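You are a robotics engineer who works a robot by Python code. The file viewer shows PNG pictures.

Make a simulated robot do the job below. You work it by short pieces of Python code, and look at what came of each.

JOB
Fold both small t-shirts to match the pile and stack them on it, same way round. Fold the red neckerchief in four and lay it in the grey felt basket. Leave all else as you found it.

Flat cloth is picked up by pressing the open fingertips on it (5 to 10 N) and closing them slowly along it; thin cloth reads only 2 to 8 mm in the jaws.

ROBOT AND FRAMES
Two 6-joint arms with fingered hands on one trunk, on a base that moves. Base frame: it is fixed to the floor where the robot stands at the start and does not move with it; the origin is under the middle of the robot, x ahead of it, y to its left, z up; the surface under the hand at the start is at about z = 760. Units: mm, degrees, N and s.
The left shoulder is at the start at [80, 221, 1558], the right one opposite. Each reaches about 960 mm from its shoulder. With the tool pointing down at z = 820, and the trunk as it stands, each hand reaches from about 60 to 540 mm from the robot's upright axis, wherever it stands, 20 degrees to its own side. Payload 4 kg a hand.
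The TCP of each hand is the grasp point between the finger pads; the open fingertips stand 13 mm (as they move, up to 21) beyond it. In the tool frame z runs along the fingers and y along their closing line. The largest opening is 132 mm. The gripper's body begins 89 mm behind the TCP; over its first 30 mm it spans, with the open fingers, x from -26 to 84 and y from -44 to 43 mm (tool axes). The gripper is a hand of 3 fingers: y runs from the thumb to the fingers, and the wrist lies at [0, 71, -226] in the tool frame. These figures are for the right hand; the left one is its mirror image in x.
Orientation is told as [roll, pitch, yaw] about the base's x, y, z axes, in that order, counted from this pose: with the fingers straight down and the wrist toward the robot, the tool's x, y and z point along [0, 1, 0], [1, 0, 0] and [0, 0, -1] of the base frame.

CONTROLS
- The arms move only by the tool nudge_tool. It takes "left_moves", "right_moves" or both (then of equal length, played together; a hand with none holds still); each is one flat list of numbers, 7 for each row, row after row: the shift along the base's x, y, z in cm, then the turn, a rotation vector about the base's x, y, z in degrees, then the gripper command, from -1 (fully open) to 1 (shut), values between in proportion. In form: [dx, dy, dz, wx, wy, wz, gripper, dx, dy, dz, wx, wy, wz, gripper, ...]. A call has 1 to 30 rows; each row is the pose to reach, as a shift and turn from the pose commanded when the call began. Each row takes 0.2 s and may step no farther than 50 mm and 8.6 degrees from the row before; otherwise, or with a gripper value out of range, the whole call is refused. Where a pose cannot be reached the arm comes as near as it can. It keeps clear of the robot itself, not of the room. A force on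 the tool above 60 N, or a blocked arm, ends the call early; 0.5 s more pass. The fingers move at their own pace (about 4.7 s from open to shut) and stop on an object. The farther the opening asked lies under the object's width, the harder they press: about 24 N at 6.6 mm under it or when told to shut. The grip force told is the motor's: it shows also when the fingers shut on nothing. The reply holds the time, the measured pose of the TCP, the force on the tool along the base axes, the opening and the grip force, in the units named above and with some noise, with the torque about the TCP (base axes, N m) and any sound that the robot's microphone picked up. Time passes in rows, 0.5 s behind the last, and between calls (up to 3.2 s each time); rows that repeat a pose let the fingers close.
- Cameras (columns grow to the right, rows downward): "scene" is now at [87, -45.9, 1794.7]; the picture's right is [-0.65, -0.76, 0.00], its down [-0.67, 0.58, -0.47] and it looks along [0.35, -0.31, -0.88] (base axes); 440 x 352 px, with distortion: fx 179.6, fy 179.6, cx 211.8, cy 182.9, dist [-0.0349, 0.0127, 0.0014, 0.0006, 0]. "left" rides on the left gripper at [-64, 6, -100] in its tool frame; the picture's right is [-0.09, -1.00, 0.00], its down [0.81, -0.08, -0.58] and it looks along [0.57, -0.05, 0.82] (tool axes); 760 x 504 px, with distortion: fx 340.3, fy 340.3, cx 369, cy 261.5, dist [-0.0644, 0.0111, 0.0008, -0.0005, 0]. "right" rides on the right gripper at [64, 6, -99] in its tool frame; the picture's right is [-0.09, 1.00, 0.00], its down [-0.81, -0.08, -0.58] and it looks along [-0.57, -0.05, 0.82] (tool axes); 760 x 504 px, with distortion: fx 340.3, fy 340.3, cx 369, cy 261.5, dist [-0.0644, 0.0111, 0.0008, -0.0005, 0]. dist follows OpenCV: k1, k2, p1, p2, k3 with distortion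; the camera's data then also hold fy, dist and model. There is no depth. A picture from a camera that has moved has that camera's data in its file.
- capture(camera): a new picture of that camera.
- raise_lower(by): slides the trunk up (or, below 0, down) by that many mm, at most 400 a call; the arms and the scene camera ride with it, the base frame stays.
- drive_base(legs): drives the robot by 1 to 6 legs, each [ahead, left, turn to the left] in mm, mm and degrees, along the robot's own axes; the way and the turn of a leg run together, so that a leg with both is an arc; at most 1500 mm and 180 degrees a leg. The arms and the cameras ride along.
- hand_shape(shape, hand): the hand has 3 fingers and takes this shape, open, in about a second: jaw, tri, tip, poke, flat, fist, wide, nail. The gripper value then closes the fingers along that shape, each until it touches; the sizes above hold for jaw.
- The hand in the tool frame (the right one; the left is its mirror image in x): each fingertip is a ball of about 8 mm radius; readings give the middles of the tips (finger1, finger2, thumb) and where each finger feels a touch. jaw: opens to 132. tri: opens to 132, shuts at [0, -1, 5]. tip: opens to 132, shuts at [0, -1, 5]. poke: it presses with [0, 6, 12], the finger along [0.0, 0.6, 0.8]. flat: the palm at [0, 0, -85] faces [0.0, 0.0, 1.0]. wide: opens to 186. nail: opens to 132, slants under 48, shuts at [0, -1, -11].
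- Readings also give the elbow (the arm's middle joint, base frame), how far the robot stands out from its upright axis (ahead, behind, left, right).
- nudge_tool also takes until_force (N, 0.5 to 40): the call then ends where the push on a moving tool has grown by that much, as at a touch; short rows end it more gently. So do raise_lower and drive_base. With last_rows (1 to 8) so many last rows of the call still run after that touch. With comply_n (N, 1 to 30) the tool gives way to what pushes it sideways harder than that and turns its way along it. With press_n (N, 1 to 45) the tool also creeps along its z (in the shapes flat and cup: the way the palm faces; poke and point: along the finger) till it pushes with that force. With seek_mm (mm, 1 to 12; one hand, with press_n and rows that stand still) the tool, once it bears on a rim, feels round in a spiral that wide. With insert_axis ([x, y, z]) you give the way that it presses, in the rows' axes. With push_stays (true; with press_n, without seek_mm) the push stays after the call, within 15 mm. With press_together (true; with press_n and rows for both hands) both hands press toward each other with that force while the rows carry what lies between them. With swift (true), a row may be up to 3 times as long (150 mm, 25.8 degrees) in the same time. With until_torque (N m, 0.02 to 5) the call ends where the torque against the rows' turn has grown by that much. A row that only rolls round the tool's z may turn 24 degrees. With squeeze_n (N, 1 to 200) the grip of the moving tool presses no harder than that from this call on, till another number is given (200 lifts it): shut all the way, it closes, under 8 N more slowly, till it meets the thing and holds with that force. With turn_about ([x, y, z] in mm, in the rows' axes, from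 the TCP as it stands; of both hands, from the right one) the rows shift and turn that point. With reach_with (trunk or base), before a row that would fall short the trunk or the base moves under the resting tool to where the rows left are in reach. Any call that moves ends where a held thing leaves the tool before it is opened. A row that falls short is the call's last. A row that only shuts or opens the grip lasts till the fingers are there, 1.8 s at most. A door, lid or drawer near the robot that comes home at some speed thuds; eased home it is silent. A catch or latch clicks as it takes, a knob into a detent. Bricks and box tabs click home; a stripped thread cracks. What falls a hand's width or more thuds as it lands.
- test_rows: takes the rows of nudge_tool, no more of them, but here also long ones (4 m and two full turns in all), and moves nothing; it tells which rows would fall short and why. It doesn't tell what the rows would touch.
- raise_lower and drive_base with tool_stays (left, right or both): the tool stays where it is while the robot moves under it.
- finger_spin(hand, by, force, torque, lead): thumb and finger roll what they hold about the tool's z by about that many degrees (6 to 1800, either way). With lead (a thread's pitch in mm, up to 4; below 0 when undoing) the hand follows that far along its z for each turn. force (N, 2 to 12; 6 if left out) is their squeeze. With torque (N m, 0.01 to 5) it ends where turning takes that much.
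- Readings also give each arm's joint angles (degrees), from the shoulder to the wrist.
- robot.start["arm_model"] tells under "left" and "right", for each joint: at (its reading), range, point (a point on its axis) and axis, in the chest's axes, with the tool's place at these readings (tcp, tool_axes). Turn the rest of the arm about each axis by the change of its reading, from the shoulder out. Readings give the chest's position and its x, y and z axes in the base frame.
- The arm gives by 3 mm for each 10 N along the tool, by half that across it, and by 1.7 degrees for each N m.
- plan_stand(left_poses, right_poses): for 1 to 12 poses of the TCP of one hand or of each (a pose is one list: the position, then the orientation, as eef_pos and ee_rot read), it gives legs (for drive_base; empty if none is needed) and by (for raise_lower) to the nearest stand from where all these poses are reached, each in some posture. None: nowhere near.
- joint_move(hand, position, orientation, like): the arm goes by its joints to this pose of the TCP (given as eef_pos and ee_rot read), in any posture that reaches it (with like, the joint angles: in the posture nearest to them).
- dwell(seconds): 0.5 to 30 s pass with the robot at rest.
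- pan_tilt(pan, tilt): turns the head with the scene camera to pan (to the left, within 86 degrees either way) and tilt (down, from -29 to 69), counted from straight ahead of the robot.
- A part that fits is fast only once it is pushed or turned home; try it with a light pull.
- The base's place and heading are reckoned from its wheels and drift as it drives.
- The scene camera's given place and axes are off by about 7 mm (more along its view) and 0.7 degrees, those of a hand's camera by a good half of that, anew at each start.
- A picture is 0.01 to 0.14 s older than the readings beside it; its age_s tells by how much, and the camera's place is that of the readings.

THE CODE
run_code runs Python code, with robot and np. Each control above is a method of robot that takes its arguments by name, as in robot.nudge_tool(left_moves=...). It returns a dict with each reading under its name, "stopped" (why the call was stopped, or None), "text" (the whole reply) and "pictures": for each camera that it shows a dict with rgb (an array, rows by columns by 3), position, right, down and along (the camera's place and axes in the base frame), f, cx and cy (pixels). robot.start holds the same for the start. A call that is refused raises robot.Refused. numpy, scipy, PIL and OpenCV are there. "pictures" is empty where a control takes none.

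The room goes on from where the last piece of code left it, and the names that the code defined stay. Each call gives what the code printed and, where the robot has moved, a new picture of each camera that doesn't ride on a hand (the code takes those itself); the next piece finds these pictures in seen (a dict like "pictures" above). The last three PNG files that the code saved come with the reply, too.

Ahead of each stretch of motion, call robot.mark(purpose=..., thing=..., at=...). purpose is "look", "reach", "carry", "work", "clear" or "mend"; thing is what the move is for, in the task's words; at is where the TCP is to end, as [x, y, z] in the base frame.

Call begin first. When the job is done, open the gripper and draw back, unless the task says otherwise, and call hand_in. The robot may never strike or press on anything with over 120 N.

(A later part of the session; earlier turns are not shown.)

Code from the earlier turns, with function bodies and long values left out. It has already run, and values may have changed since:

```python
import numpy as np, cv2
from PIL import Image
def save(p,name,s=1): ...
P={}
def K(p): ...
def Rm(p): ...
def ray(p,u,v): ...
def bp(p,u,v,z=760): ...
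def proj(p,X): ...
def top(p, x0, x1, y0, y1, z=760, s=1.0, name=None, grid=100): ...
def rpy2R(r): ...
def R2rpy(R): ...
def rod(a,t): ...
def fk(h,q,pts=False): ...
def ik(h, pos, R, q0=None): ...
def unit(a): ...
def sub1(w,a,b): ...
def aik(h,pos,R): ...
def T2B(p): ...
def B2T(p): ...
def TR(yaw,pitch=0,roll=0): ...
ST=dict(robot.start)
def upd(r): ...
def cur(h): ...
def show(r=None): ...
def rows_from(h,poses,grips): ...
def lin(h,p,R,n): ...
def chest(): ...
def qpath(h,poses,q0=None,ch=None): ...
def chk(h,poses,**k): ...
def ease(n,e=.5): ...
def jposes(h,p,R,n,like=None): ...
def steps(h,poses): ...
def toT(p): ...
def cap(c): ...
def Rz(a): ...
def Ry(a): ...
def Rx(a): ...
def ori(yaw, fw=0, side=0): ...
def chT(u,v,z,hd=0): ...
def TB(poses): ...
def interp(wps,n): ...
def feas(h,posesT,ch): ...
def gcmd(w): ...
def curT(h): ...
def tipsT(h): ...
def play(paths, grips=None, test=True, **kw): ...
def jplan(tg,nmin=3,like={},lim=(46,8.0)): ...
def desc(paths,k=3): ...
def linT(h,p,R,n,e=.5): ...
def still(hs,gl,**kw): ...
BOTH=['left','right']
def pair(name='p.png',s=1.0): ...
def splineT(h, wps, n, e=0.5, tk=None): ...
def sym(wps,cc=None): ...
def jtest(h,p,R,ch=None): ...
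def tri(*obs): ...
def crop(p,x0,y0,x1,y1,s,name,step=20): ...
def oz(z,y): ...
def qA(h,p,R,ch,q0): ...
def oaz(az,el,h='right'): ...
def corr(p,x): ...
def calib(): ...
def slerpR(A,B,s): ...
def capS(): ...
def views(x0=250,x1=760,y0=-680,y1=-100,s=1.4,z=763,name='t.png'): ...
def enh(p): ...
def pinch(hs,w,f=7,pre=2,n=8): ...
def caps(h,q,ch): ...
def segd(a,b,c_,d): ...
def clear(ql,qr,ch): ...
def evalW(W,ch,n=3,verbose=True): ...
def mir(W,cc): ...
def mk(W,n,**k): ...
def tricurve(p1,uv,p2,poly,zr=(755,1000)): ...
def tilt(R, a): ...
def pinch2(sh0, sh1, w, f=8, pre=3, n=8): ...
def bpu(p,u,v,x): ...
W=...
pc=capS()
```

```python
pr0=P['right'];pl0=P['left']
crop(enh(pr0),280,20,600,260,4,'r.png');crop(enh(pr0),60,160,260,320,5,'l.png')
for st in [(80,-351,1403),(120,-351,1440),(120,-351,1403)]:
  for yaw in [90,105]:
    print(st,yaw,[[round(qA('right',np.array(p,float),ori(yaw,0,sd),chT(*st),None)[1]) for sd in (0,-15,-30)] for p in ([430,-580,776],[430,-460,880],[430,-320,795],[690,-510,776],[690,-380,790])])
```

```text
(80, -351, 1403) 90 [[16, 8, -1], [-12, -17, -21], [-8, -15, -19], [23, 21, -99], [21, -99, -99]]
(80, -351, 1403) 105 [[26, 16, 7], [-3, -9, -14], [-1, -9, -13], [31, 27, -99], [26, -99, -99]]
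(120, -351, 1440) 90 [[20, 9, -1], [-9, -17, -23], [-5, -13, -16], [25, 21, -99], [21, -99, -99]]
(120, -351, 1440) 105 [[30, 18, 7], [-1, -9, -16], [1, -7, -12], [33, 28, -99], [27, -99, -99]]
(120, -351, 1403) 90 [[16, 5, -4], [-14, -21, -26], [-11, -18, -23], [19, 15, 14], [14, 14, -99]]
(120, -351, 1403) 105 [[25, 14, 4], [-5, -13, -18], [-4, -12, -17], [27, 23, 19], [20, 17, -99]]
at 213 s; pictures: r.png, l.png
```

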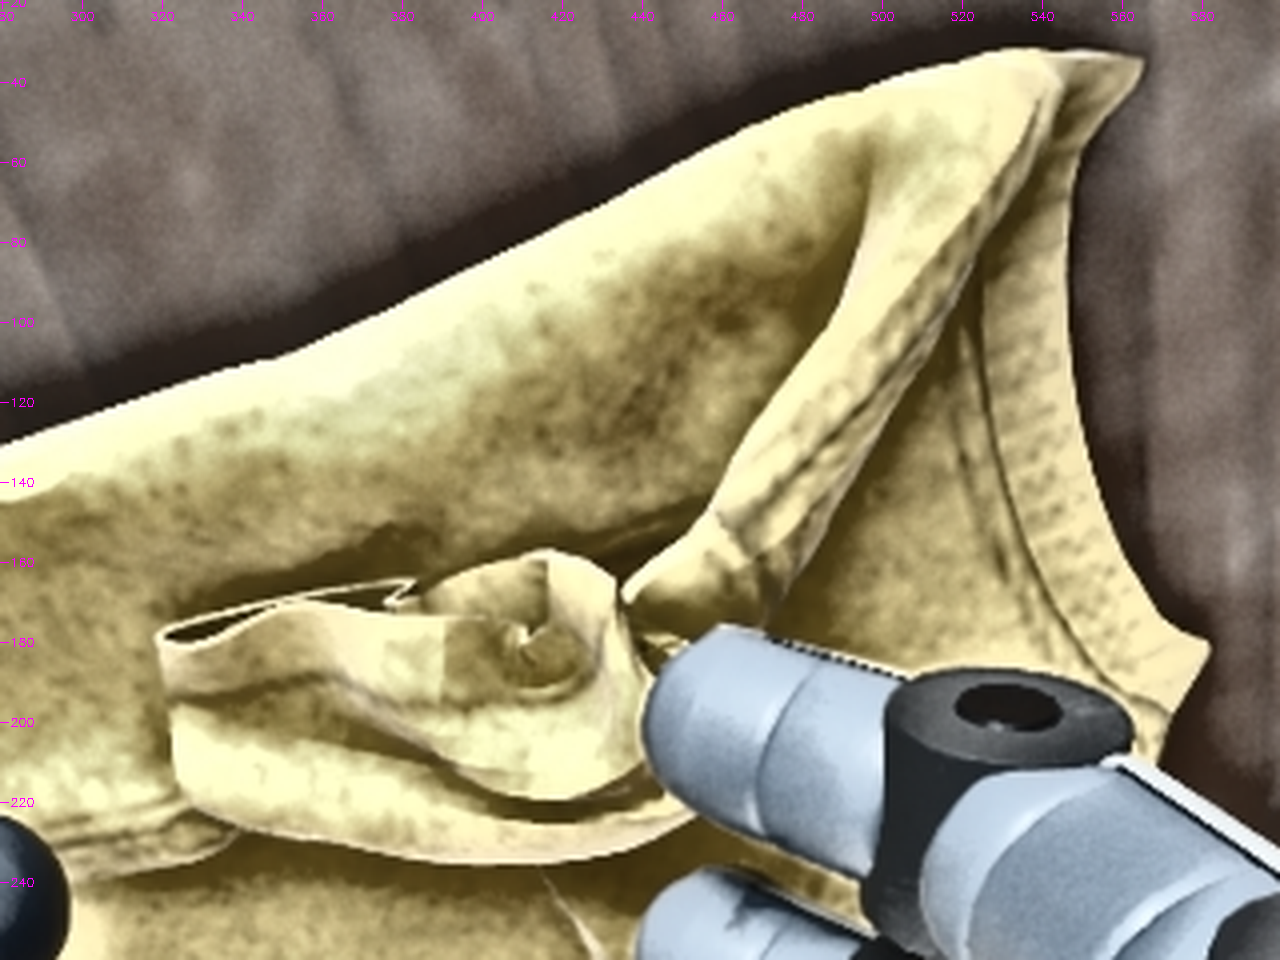

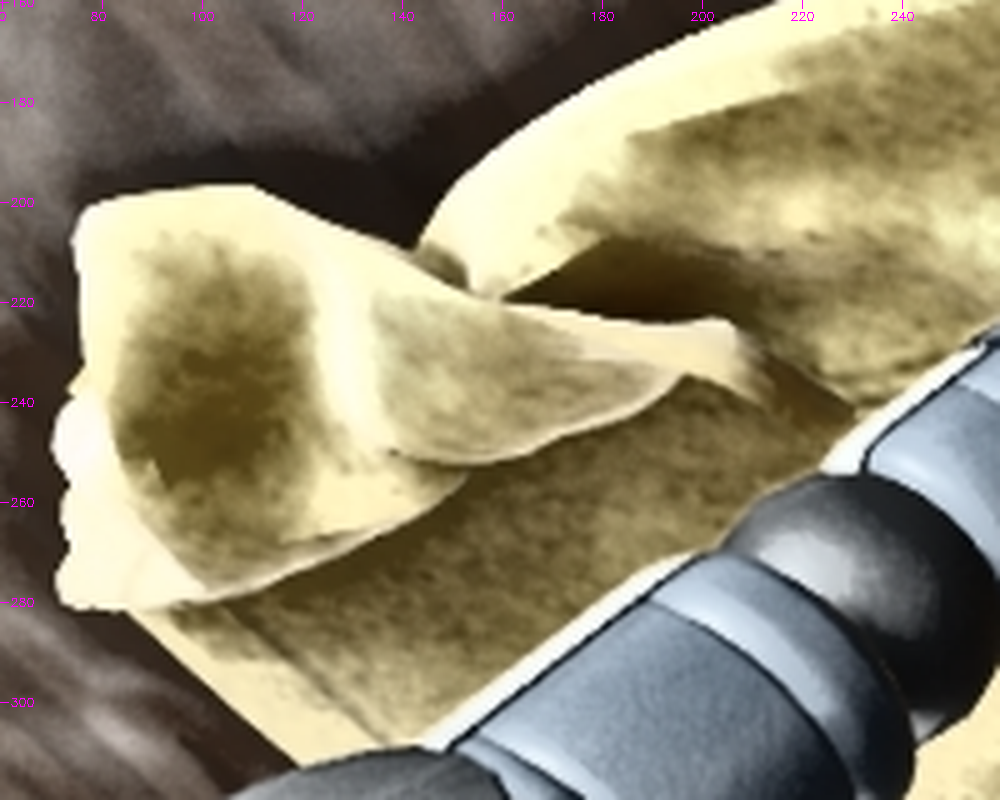

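```python
robot.mark(purpose='mend',thing='yellow t-shirt, right sleeve',at=T2B([450,-385,786]).tolist())
for p,o in [([450,-385,840],(105,15,8)),([450,-385,786],(100,0,0)),([450,-385,786],(100,10,0)),([450,-385,786],(105,8,5))]: print(jtest('right',p,ori(*o))[0])
W={'left':[([640,-230,890],(-160,0,0)),([540,-170,880],(-160,0,0))],'right':[([452,-400,880],(135,10,5)),([452,-388,835],(105,15,8))]}
print(evalW(W,chT(80,-351,1403)))
play(mk(W,10),{'left':gcmd(60),'right':gcmd(50)});show()
pair('a.png');views(280,760,-560,-130,z=775,s=1.8)
```

```text
([-46, -11, 0, 113, -40, -106, -62], 9)
([-42, -1, 0, 94, -36, -113, -66], 2)
([-46, -5, 0, 98, -40, -109, -58], 6)
([-44, -7, 0, 101, -37, -104, -63], 11)
({'left': 23, 'right': 10}, 50)
left min margin 23 max step 5 end q [ -12.   -8.    0.  117.  -21.  -75. -149.]
right min margin 10 max step 9 end q [ -45.  -11.    0.  112.  -40. -105.  -62.]
  rows 10 steps [33.7  7.8]
t 215.7 stopped None chestT [  82. -349. 1403.] base [-7.5, -354.5, -14.1]
  left T [ 540.  -169.2  880.5] rpy [  -0.2    0.2 -160.2] F [ 0.6 -0.6  0.4] w 59.4 gf 0.1 q [ -12   -8    0  118  -21  -75 -149]
  right T [ 452.1 -388.4  835.3] rpy [-16.7  -4.1 104.4] F [-0.2 -1.5  0. ] w 50.5 gf 0.2 q [ -46  -12    0  112  -40 -105  -62]
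at 216 s; pictures: scene, a.png, t.png
```

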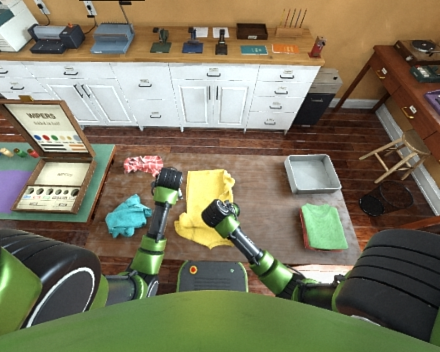

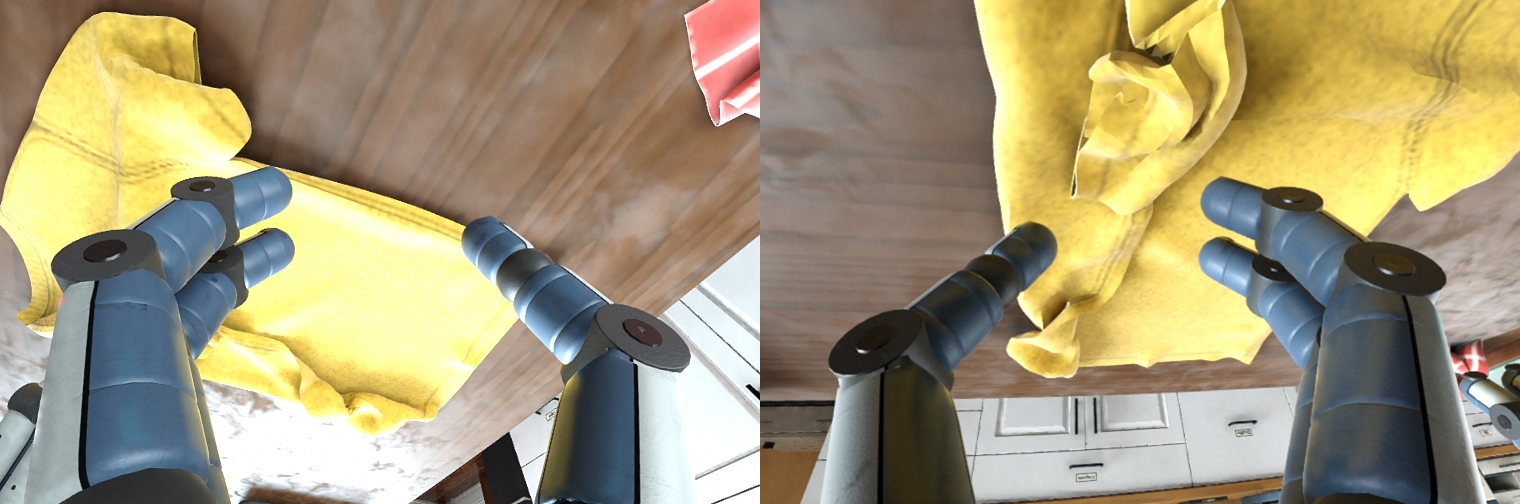

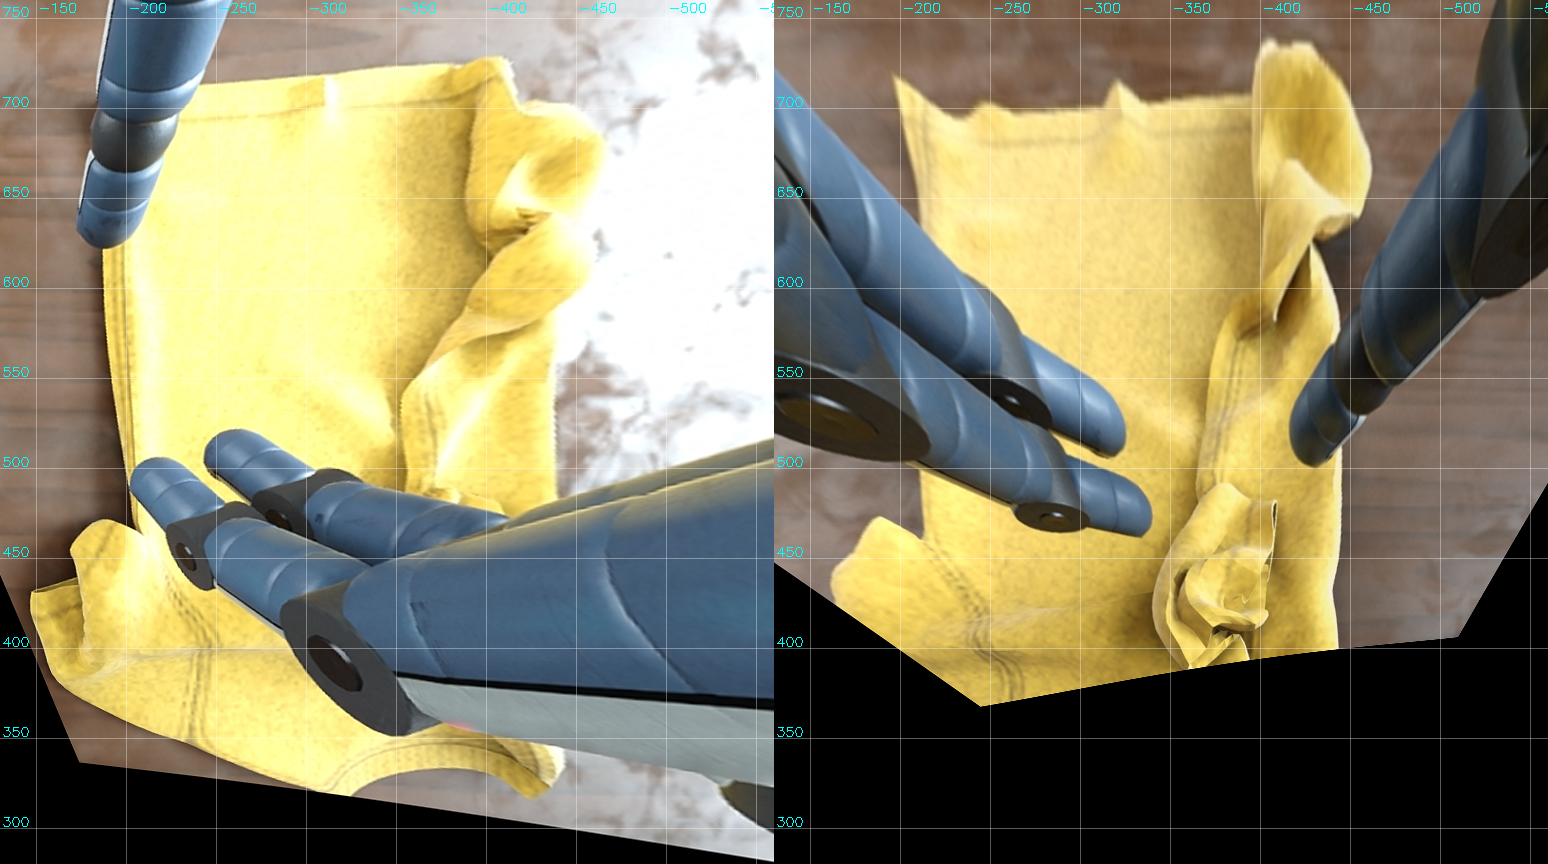

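```python
pr1=P['right'];pl1=P['left']
crop(enh(pr1),270,0,520,230,4,'r.png');crop(enh(pr1),220,270,360,390,7,'l.png',10)
print(tri((pr0,319,179),(pr1,313,197)),tri((pr0,384,165),(pr1,325,119)),tri((pr0,416,157),(pr1,330,73)),tri((pr0,411,180),(pr1,363,96)),tri((pr0,435,168),(pr1,370,45)))
print(tri((pr0,108,197),(pr1,248,341),(pl1,378,434)),tri((pr0,207,224),(pr1,318,305)))
```

```text
(array([ 484.1, -408. ,  771.8]), [0.5, 0.5]) (array([ 436.2, -404.5,  779.1]), [0.1, 0.1]) (array([ 414.5, -404.5,  786.2]), [0.2, 0.2]) (array([ 421.8, -391.2,  786.3]), [0.4, 0.4]) (array([ 404.7, -391.6,  782.8]), [0.4, 0.4])
(array([ 672.8, -457.2,  763.7]), [17.8, 5.1, 18.6]) (array([ 581.4, -403.9,  776.1]), [3.9, 3.9])
at 216 s; pictures: r.png, l.png
```

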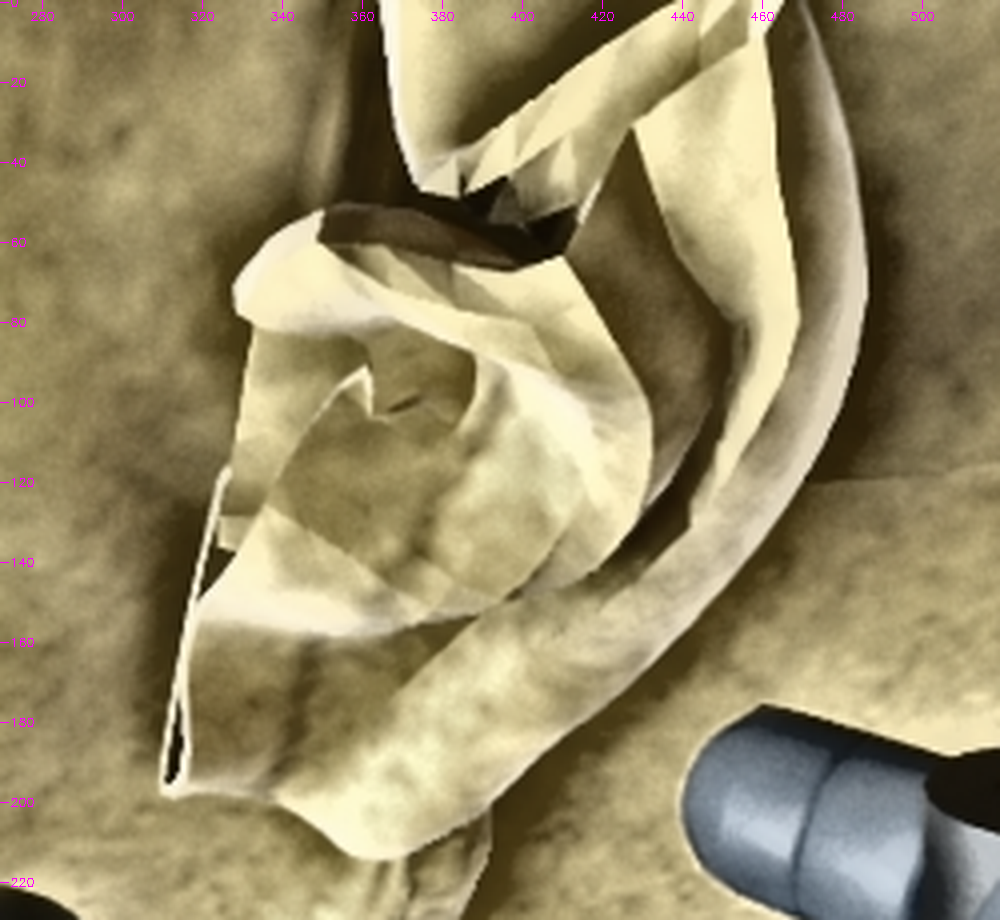

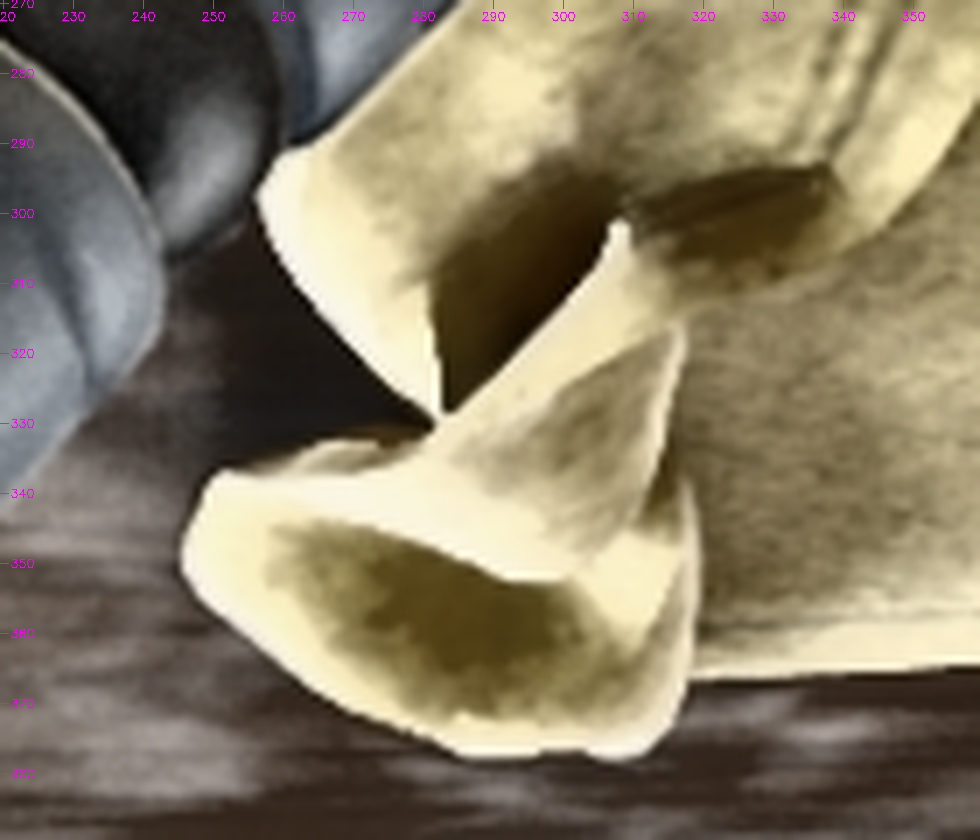

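```python
Rg=ori(100,5,0)
W={'right':[([442,-397,805],Rg),([441,-398,781.5],Rg)]}
play(mk(W,5),{'right':gcmd(38)});show()
pair('b.png')
play({'right':linT('right',[441,-388,781.5],Rg,7,0)},{'right':list(np.linspace(gcmd(38),1,8)[1:])},test=False);show();print(ST['right_fingertips'])
pair('a.png')
```

```text
right min margin 1 max step 4 end q [ -44.   -5.    0.   98.  -38. -110.  -62.]
  rows 5 steps [18.   5.1]
t 217.1 stopped None chestT [  82. -349. 1403.] base [-7.5, -354.5, -14.1]
  left T [ 540.1 -169.2  880.5] rpy [  -0.2    0.2 -160.2] F [ 0.6 -0.3  0.2] w 59.4 gf 0.0 q [ -12   -8    0  118  -21  -75 -149]
  right T [ 441.  -398.2  782. ] rpy [ -4.7   1.1 100.3] F [ 0.4 -0.5  1.5] w 37.3 gf 0.1 q [ -44   -5    0   98  -38 -111  -62]
t 219.2 stopped None chestT [  82. -349. 1403.] base [-7.5, -354.5, -14.1]
  left T [ 540.2 -169.2  880.5] rpy [  -0.2    0.2 -160.2] F [ 0.5 -0.8  0.2] w 59.4 gf 0.1 q [ -12   -8    0  118  -21  -75 -149]
  right T [ 440.8 -388.3  780.7] rpy [-5.   0.9 99.8] F [-0.2 -1.1  0.2] w 11.9 gf 23.9 q [ -45   -4    0   97  -38 -111  -61]
[[11.6, 7.8, 2.5], [-11.9, 7.8, 2.1], [-0.3, -5.6, -0.9]]
at 219 s; pictures: scene, b.png, a.png
```

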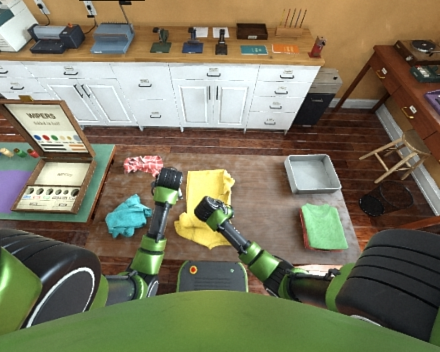

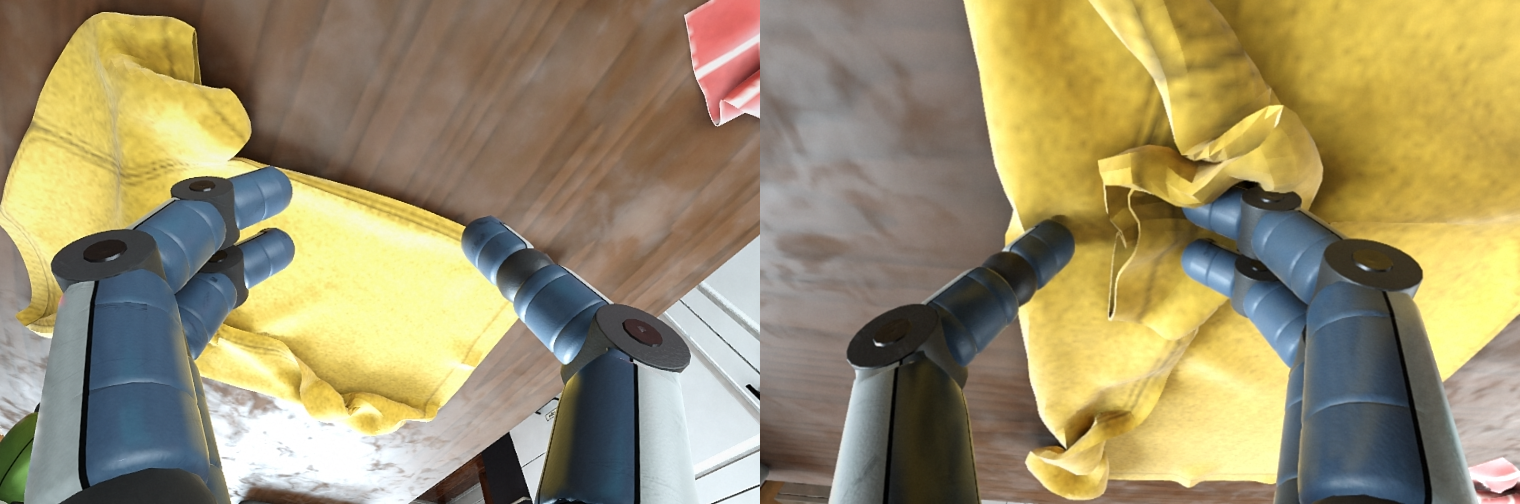

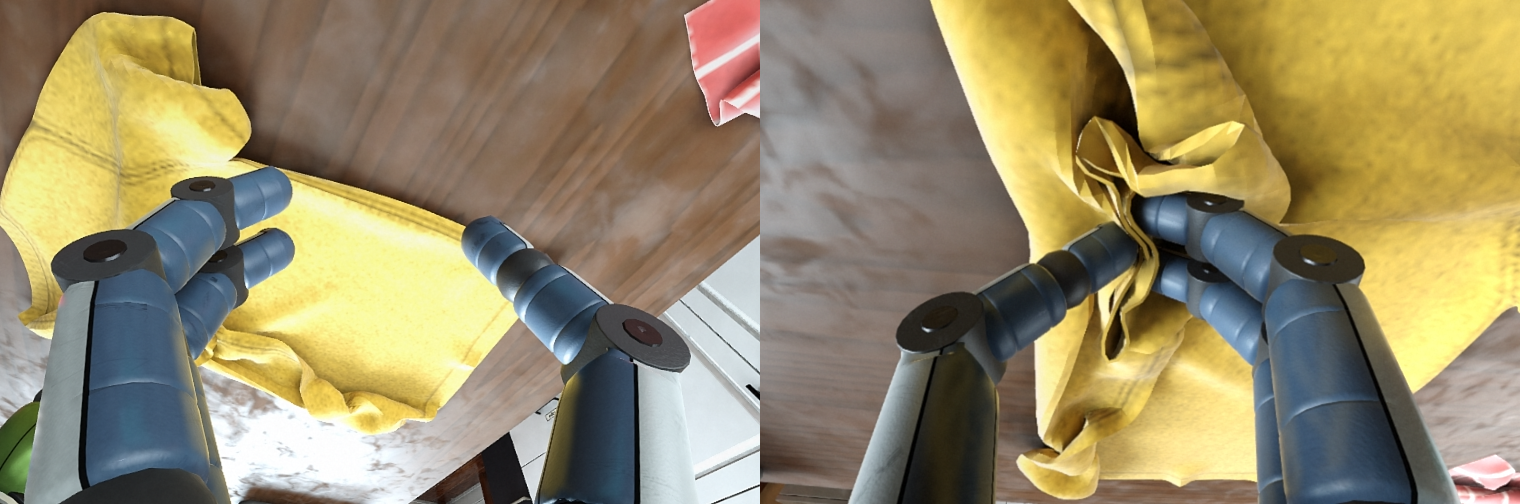

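```python
W={'right':[([438,-400,825],(103,12,3))]}
play(mk(W,4));show();print(ST['right_fingertips'])
pair('a.png');crop(enh(P['right']),200,0,560,400,3,'r.png');
```

```text
right min margin 4 max step 4 end q [ -46.  -10.    0.  110.  -41. -110.  -63.]
  rows 4 steps [13.6  2.4]
t 220.5 stopped None chestT [  82. -349. 1403.] base [-7.5, -354.5, -14.1]
  left T [ 540.3 -169.3  880.4] rpy [  -0.2    0.2 -160.2] F [ 0.5 -0.2  0.5] w 59.4 gf 0.1 q [ -12   -8    0  118  -21  -75 -149]
  right T [ 437.8 -399.6  824.9] rpy [-12.4  -0.6 102.5] F [ 0.3 -1.  -0.5] w 11.6 gf 24.2 q [ -46  -11    0  110  -41 -110  -62]
[[10.9, 9.3, 2.8], [-12.1, 8.0, 2.6], [0.3, -5.2, -0.8]]
at 221 s; pictures: scene, a.png, r.png
```

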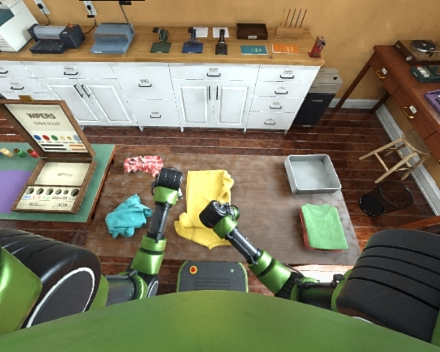

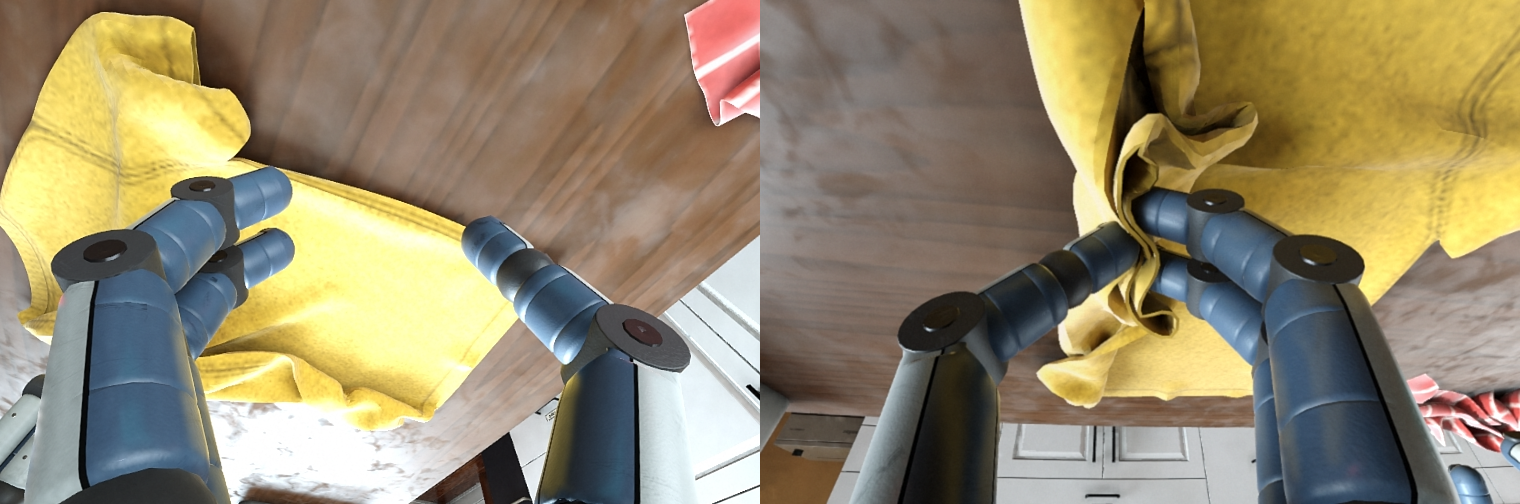

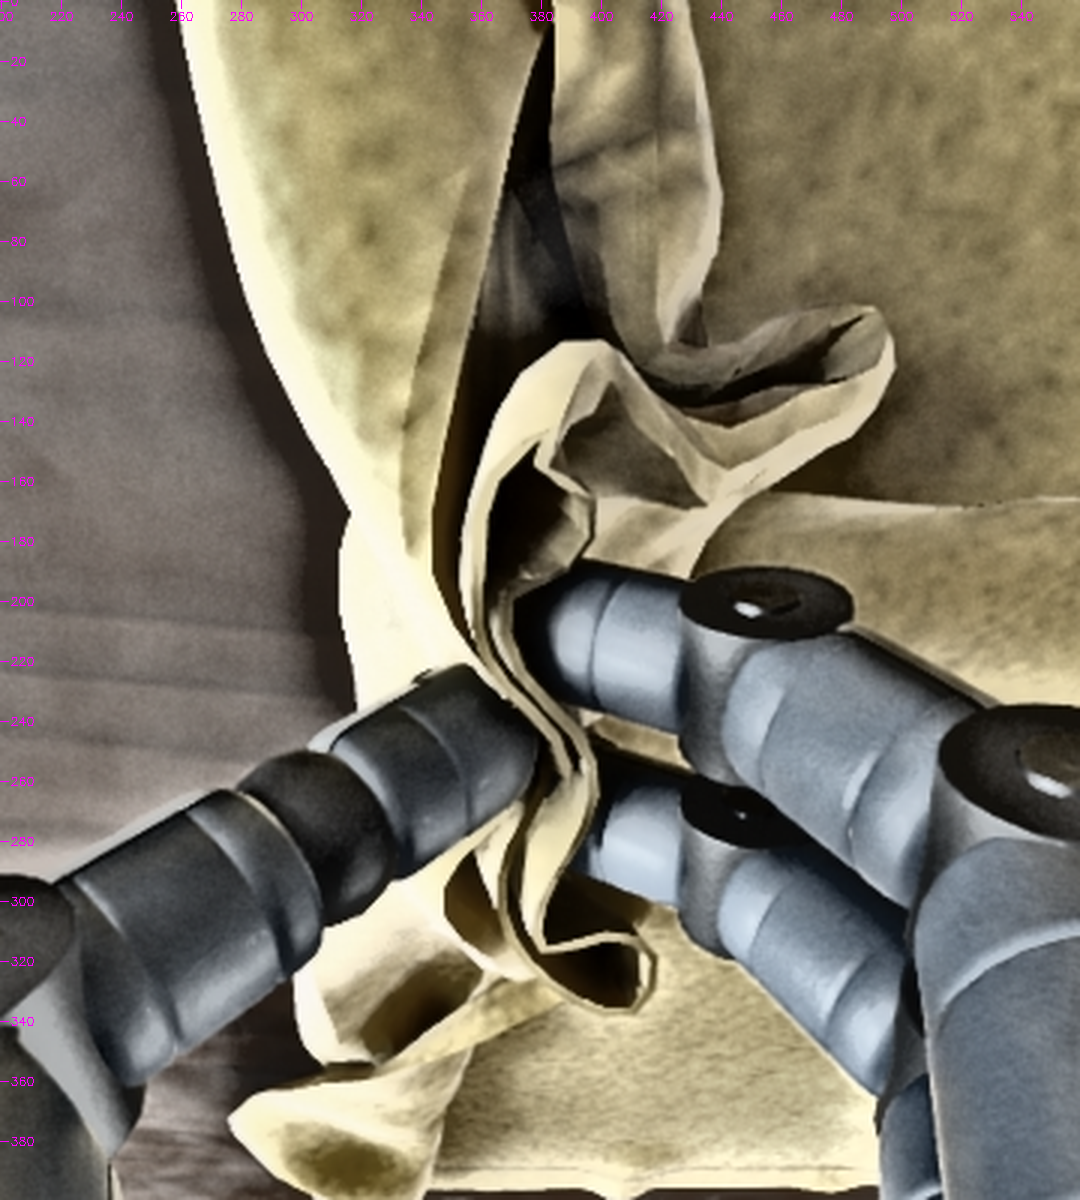

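```python
W={'right':[([436,-450,822],(103,10,3)),([434,-488,795],(103,3,0)),([434,-494,782],(103,0,0))]}
play(mk(W,6));
still(['right'],[gcmd(40)]*2);show()
pair('a.png');crop(enh(P['right']),100,0,560,400,3,'r.png');
```

```text
right min margin 7 max step 4 end q [ -29.  -13.    0.  106.  -39. -102.  -79.]
  rows 6 steps [23.5  3.7]
t 223.6 stopped None chestT [  82. -350. 1403.] base [-7.5, -354.5, -14.1]
  left T [ 540.1 -169.5  880.5] rpy [  -0.2    0.2 -160.2] F [ 0.3 -0.4  0.5] w 59.4 gf 0.1 q [ -12   -8    0  118  -21  -75 -149]
  right T [ 433.7 -494.   782.7] rpy [-3.000e-01  1.000e-01  1.032e+02] F [ 0.  -0.4  0.9] w 40.9 gf 0.1 q [ -29  -14    0  106  -39 -102  -79]
at 224 s; pictures: scene, a.png, r.png
```

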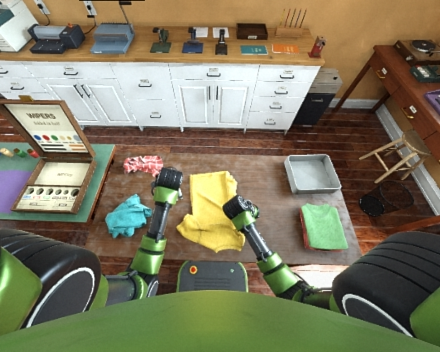

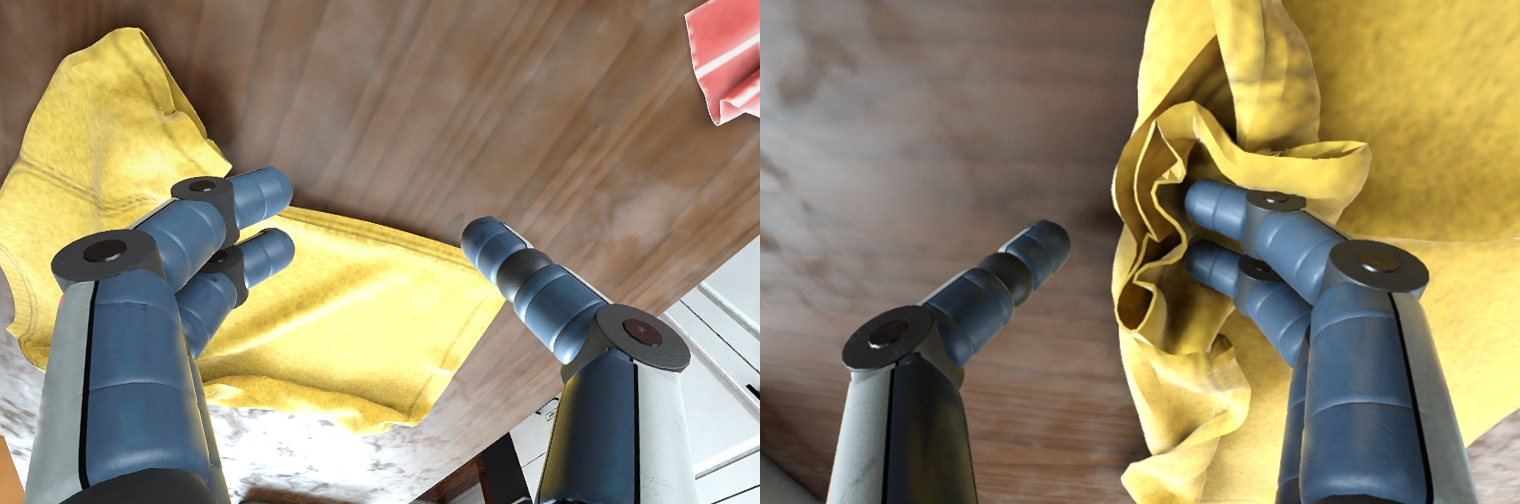

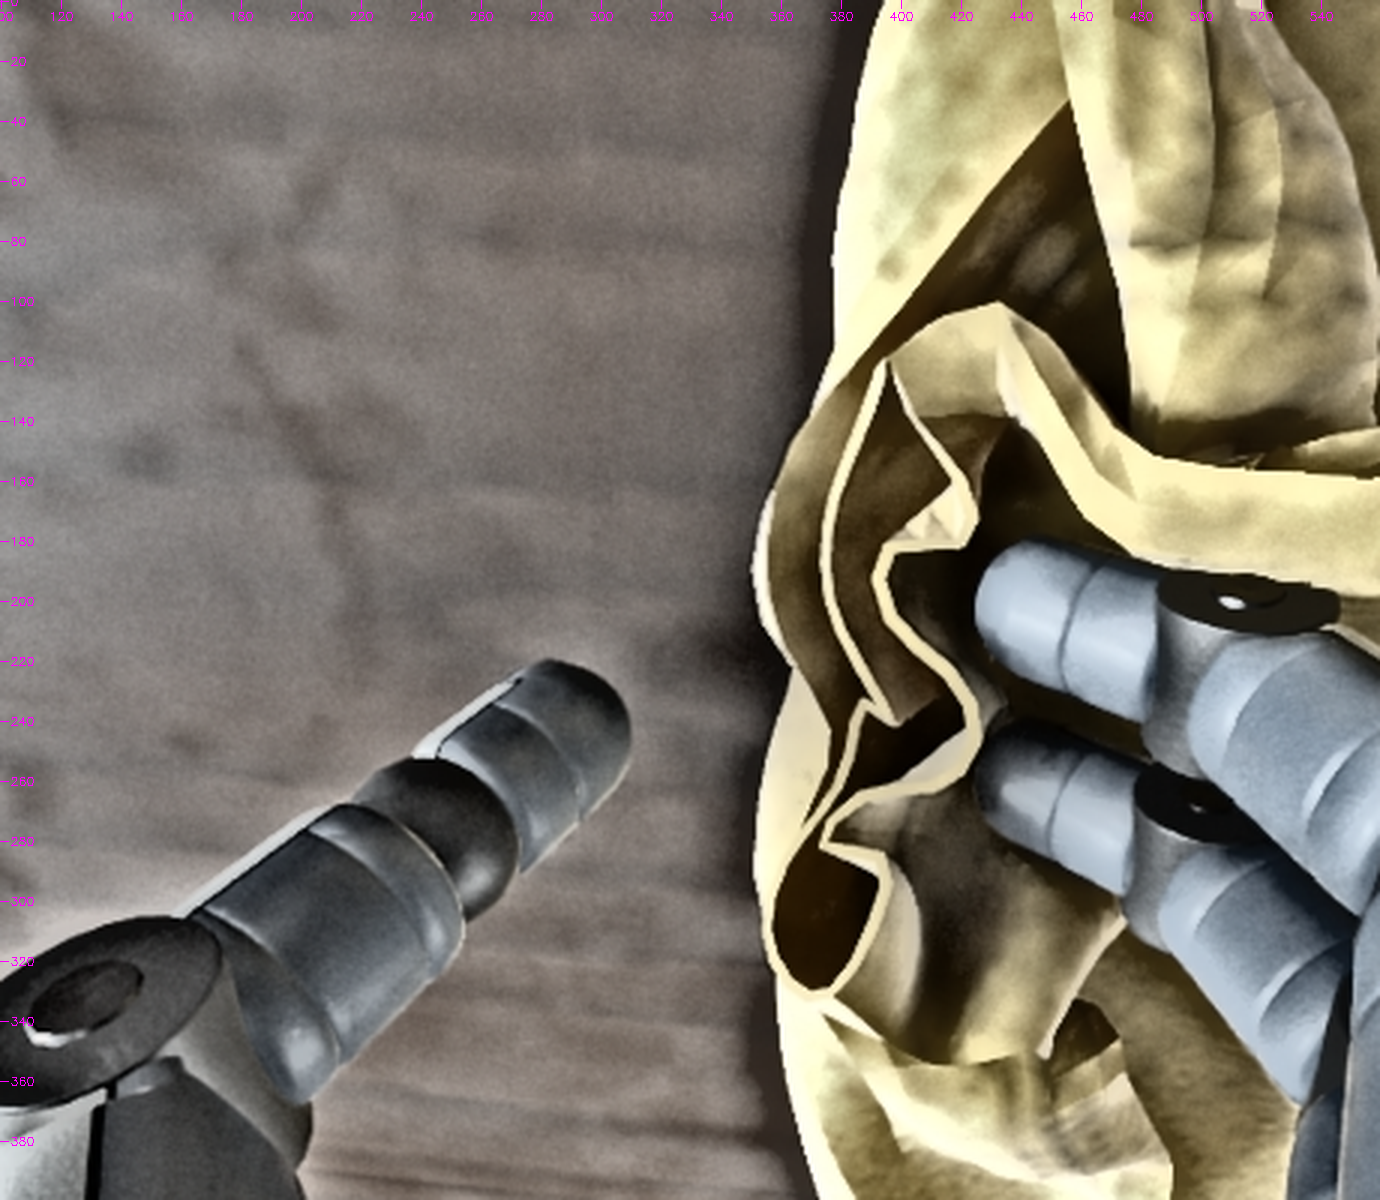

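```python
pc=capS();a=top(pc,250,780,-650,-100,z=765,s=1.5,grid=50);b=top(enh(P['left']),250,780,-650,-100,z=766,s=1.5,grid=50)
Image.fromarray(np.hstack([a,b])).save('t.png')
```

```text
at 224 s; pictures: t.png
```

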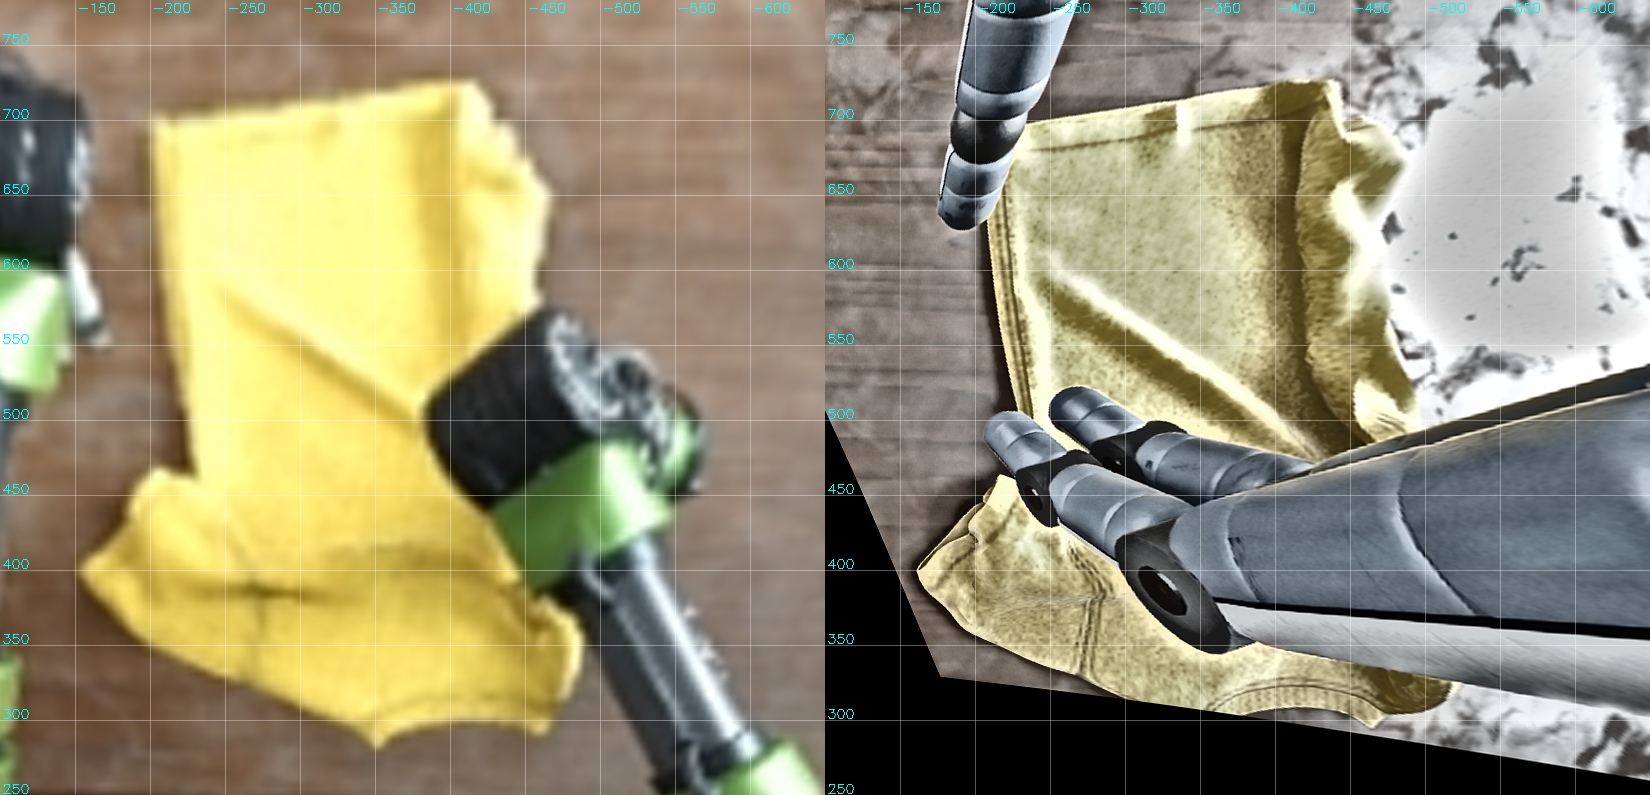

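```python
import inspect
show()
views(250,800,-620,-100,2,765)
pair('a.png')
```

```text
t 223.6 stopped None chestT [  82. -350. 1403.] base [-7.5, -354.5, -14.1]
  left T [ 540.1 -169.5  880.5] rpy [  -0.2    0.2 -160.2] F [ 0.3 -0.4  0.5] w 59.4 gf 0.1 q [ -12   -8    0  118  -21  -75 -149]
  right T [ 433.7 -494.   782.7] rpy [-3.000e-01  1.000e-01  1.032e+02] F [ 0.  -0.4  0.9] w 40.9 gf 0.1 q [ -29  -14    0  106  -39 -102  -79]
at 224 s; pictures: a.png
```

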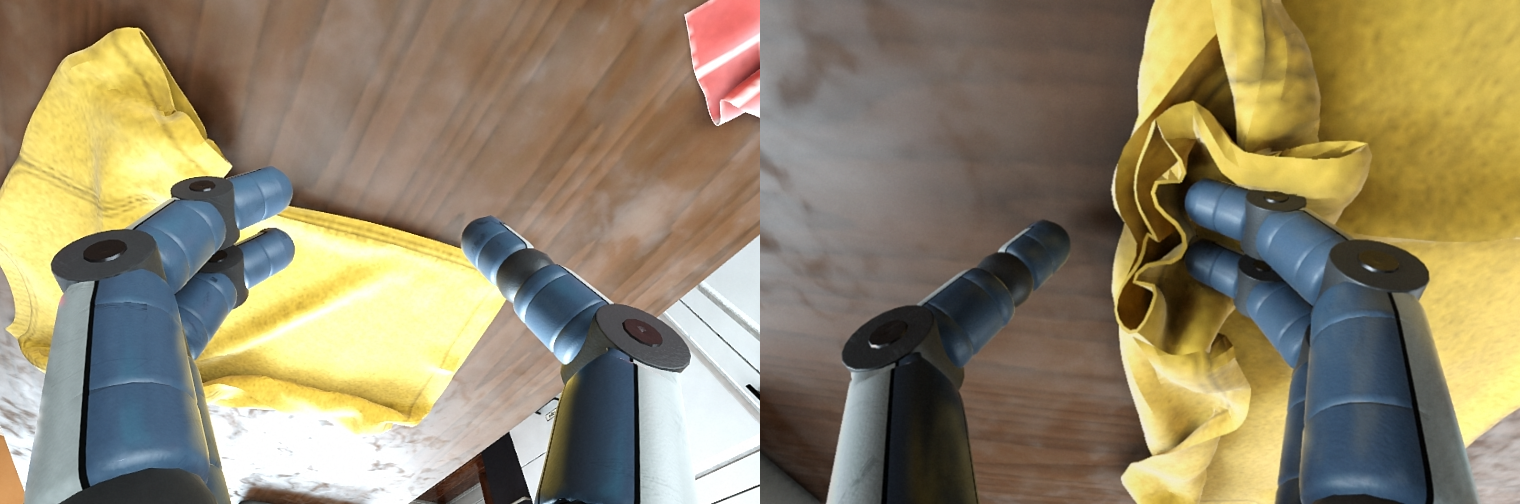

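```python
ps=capS(); save(ps,'s.png',3)
top(ps,230,900,-700,280,z=765,s=1.3,name='b.png',grid=50)
views(250,800,-620,-100,1.5,765,name='t2.png')
print(tipsT('right'))
```

```text
[[ 415.12741124 -469.44498258  778.38539626]
 [ 438.98301397 -463.85054711  777.91368632]
 [ 440.21011153 -522.51959021  778.44998189]]
at 224 s; pictures: s.png, b.png, t2.png
```

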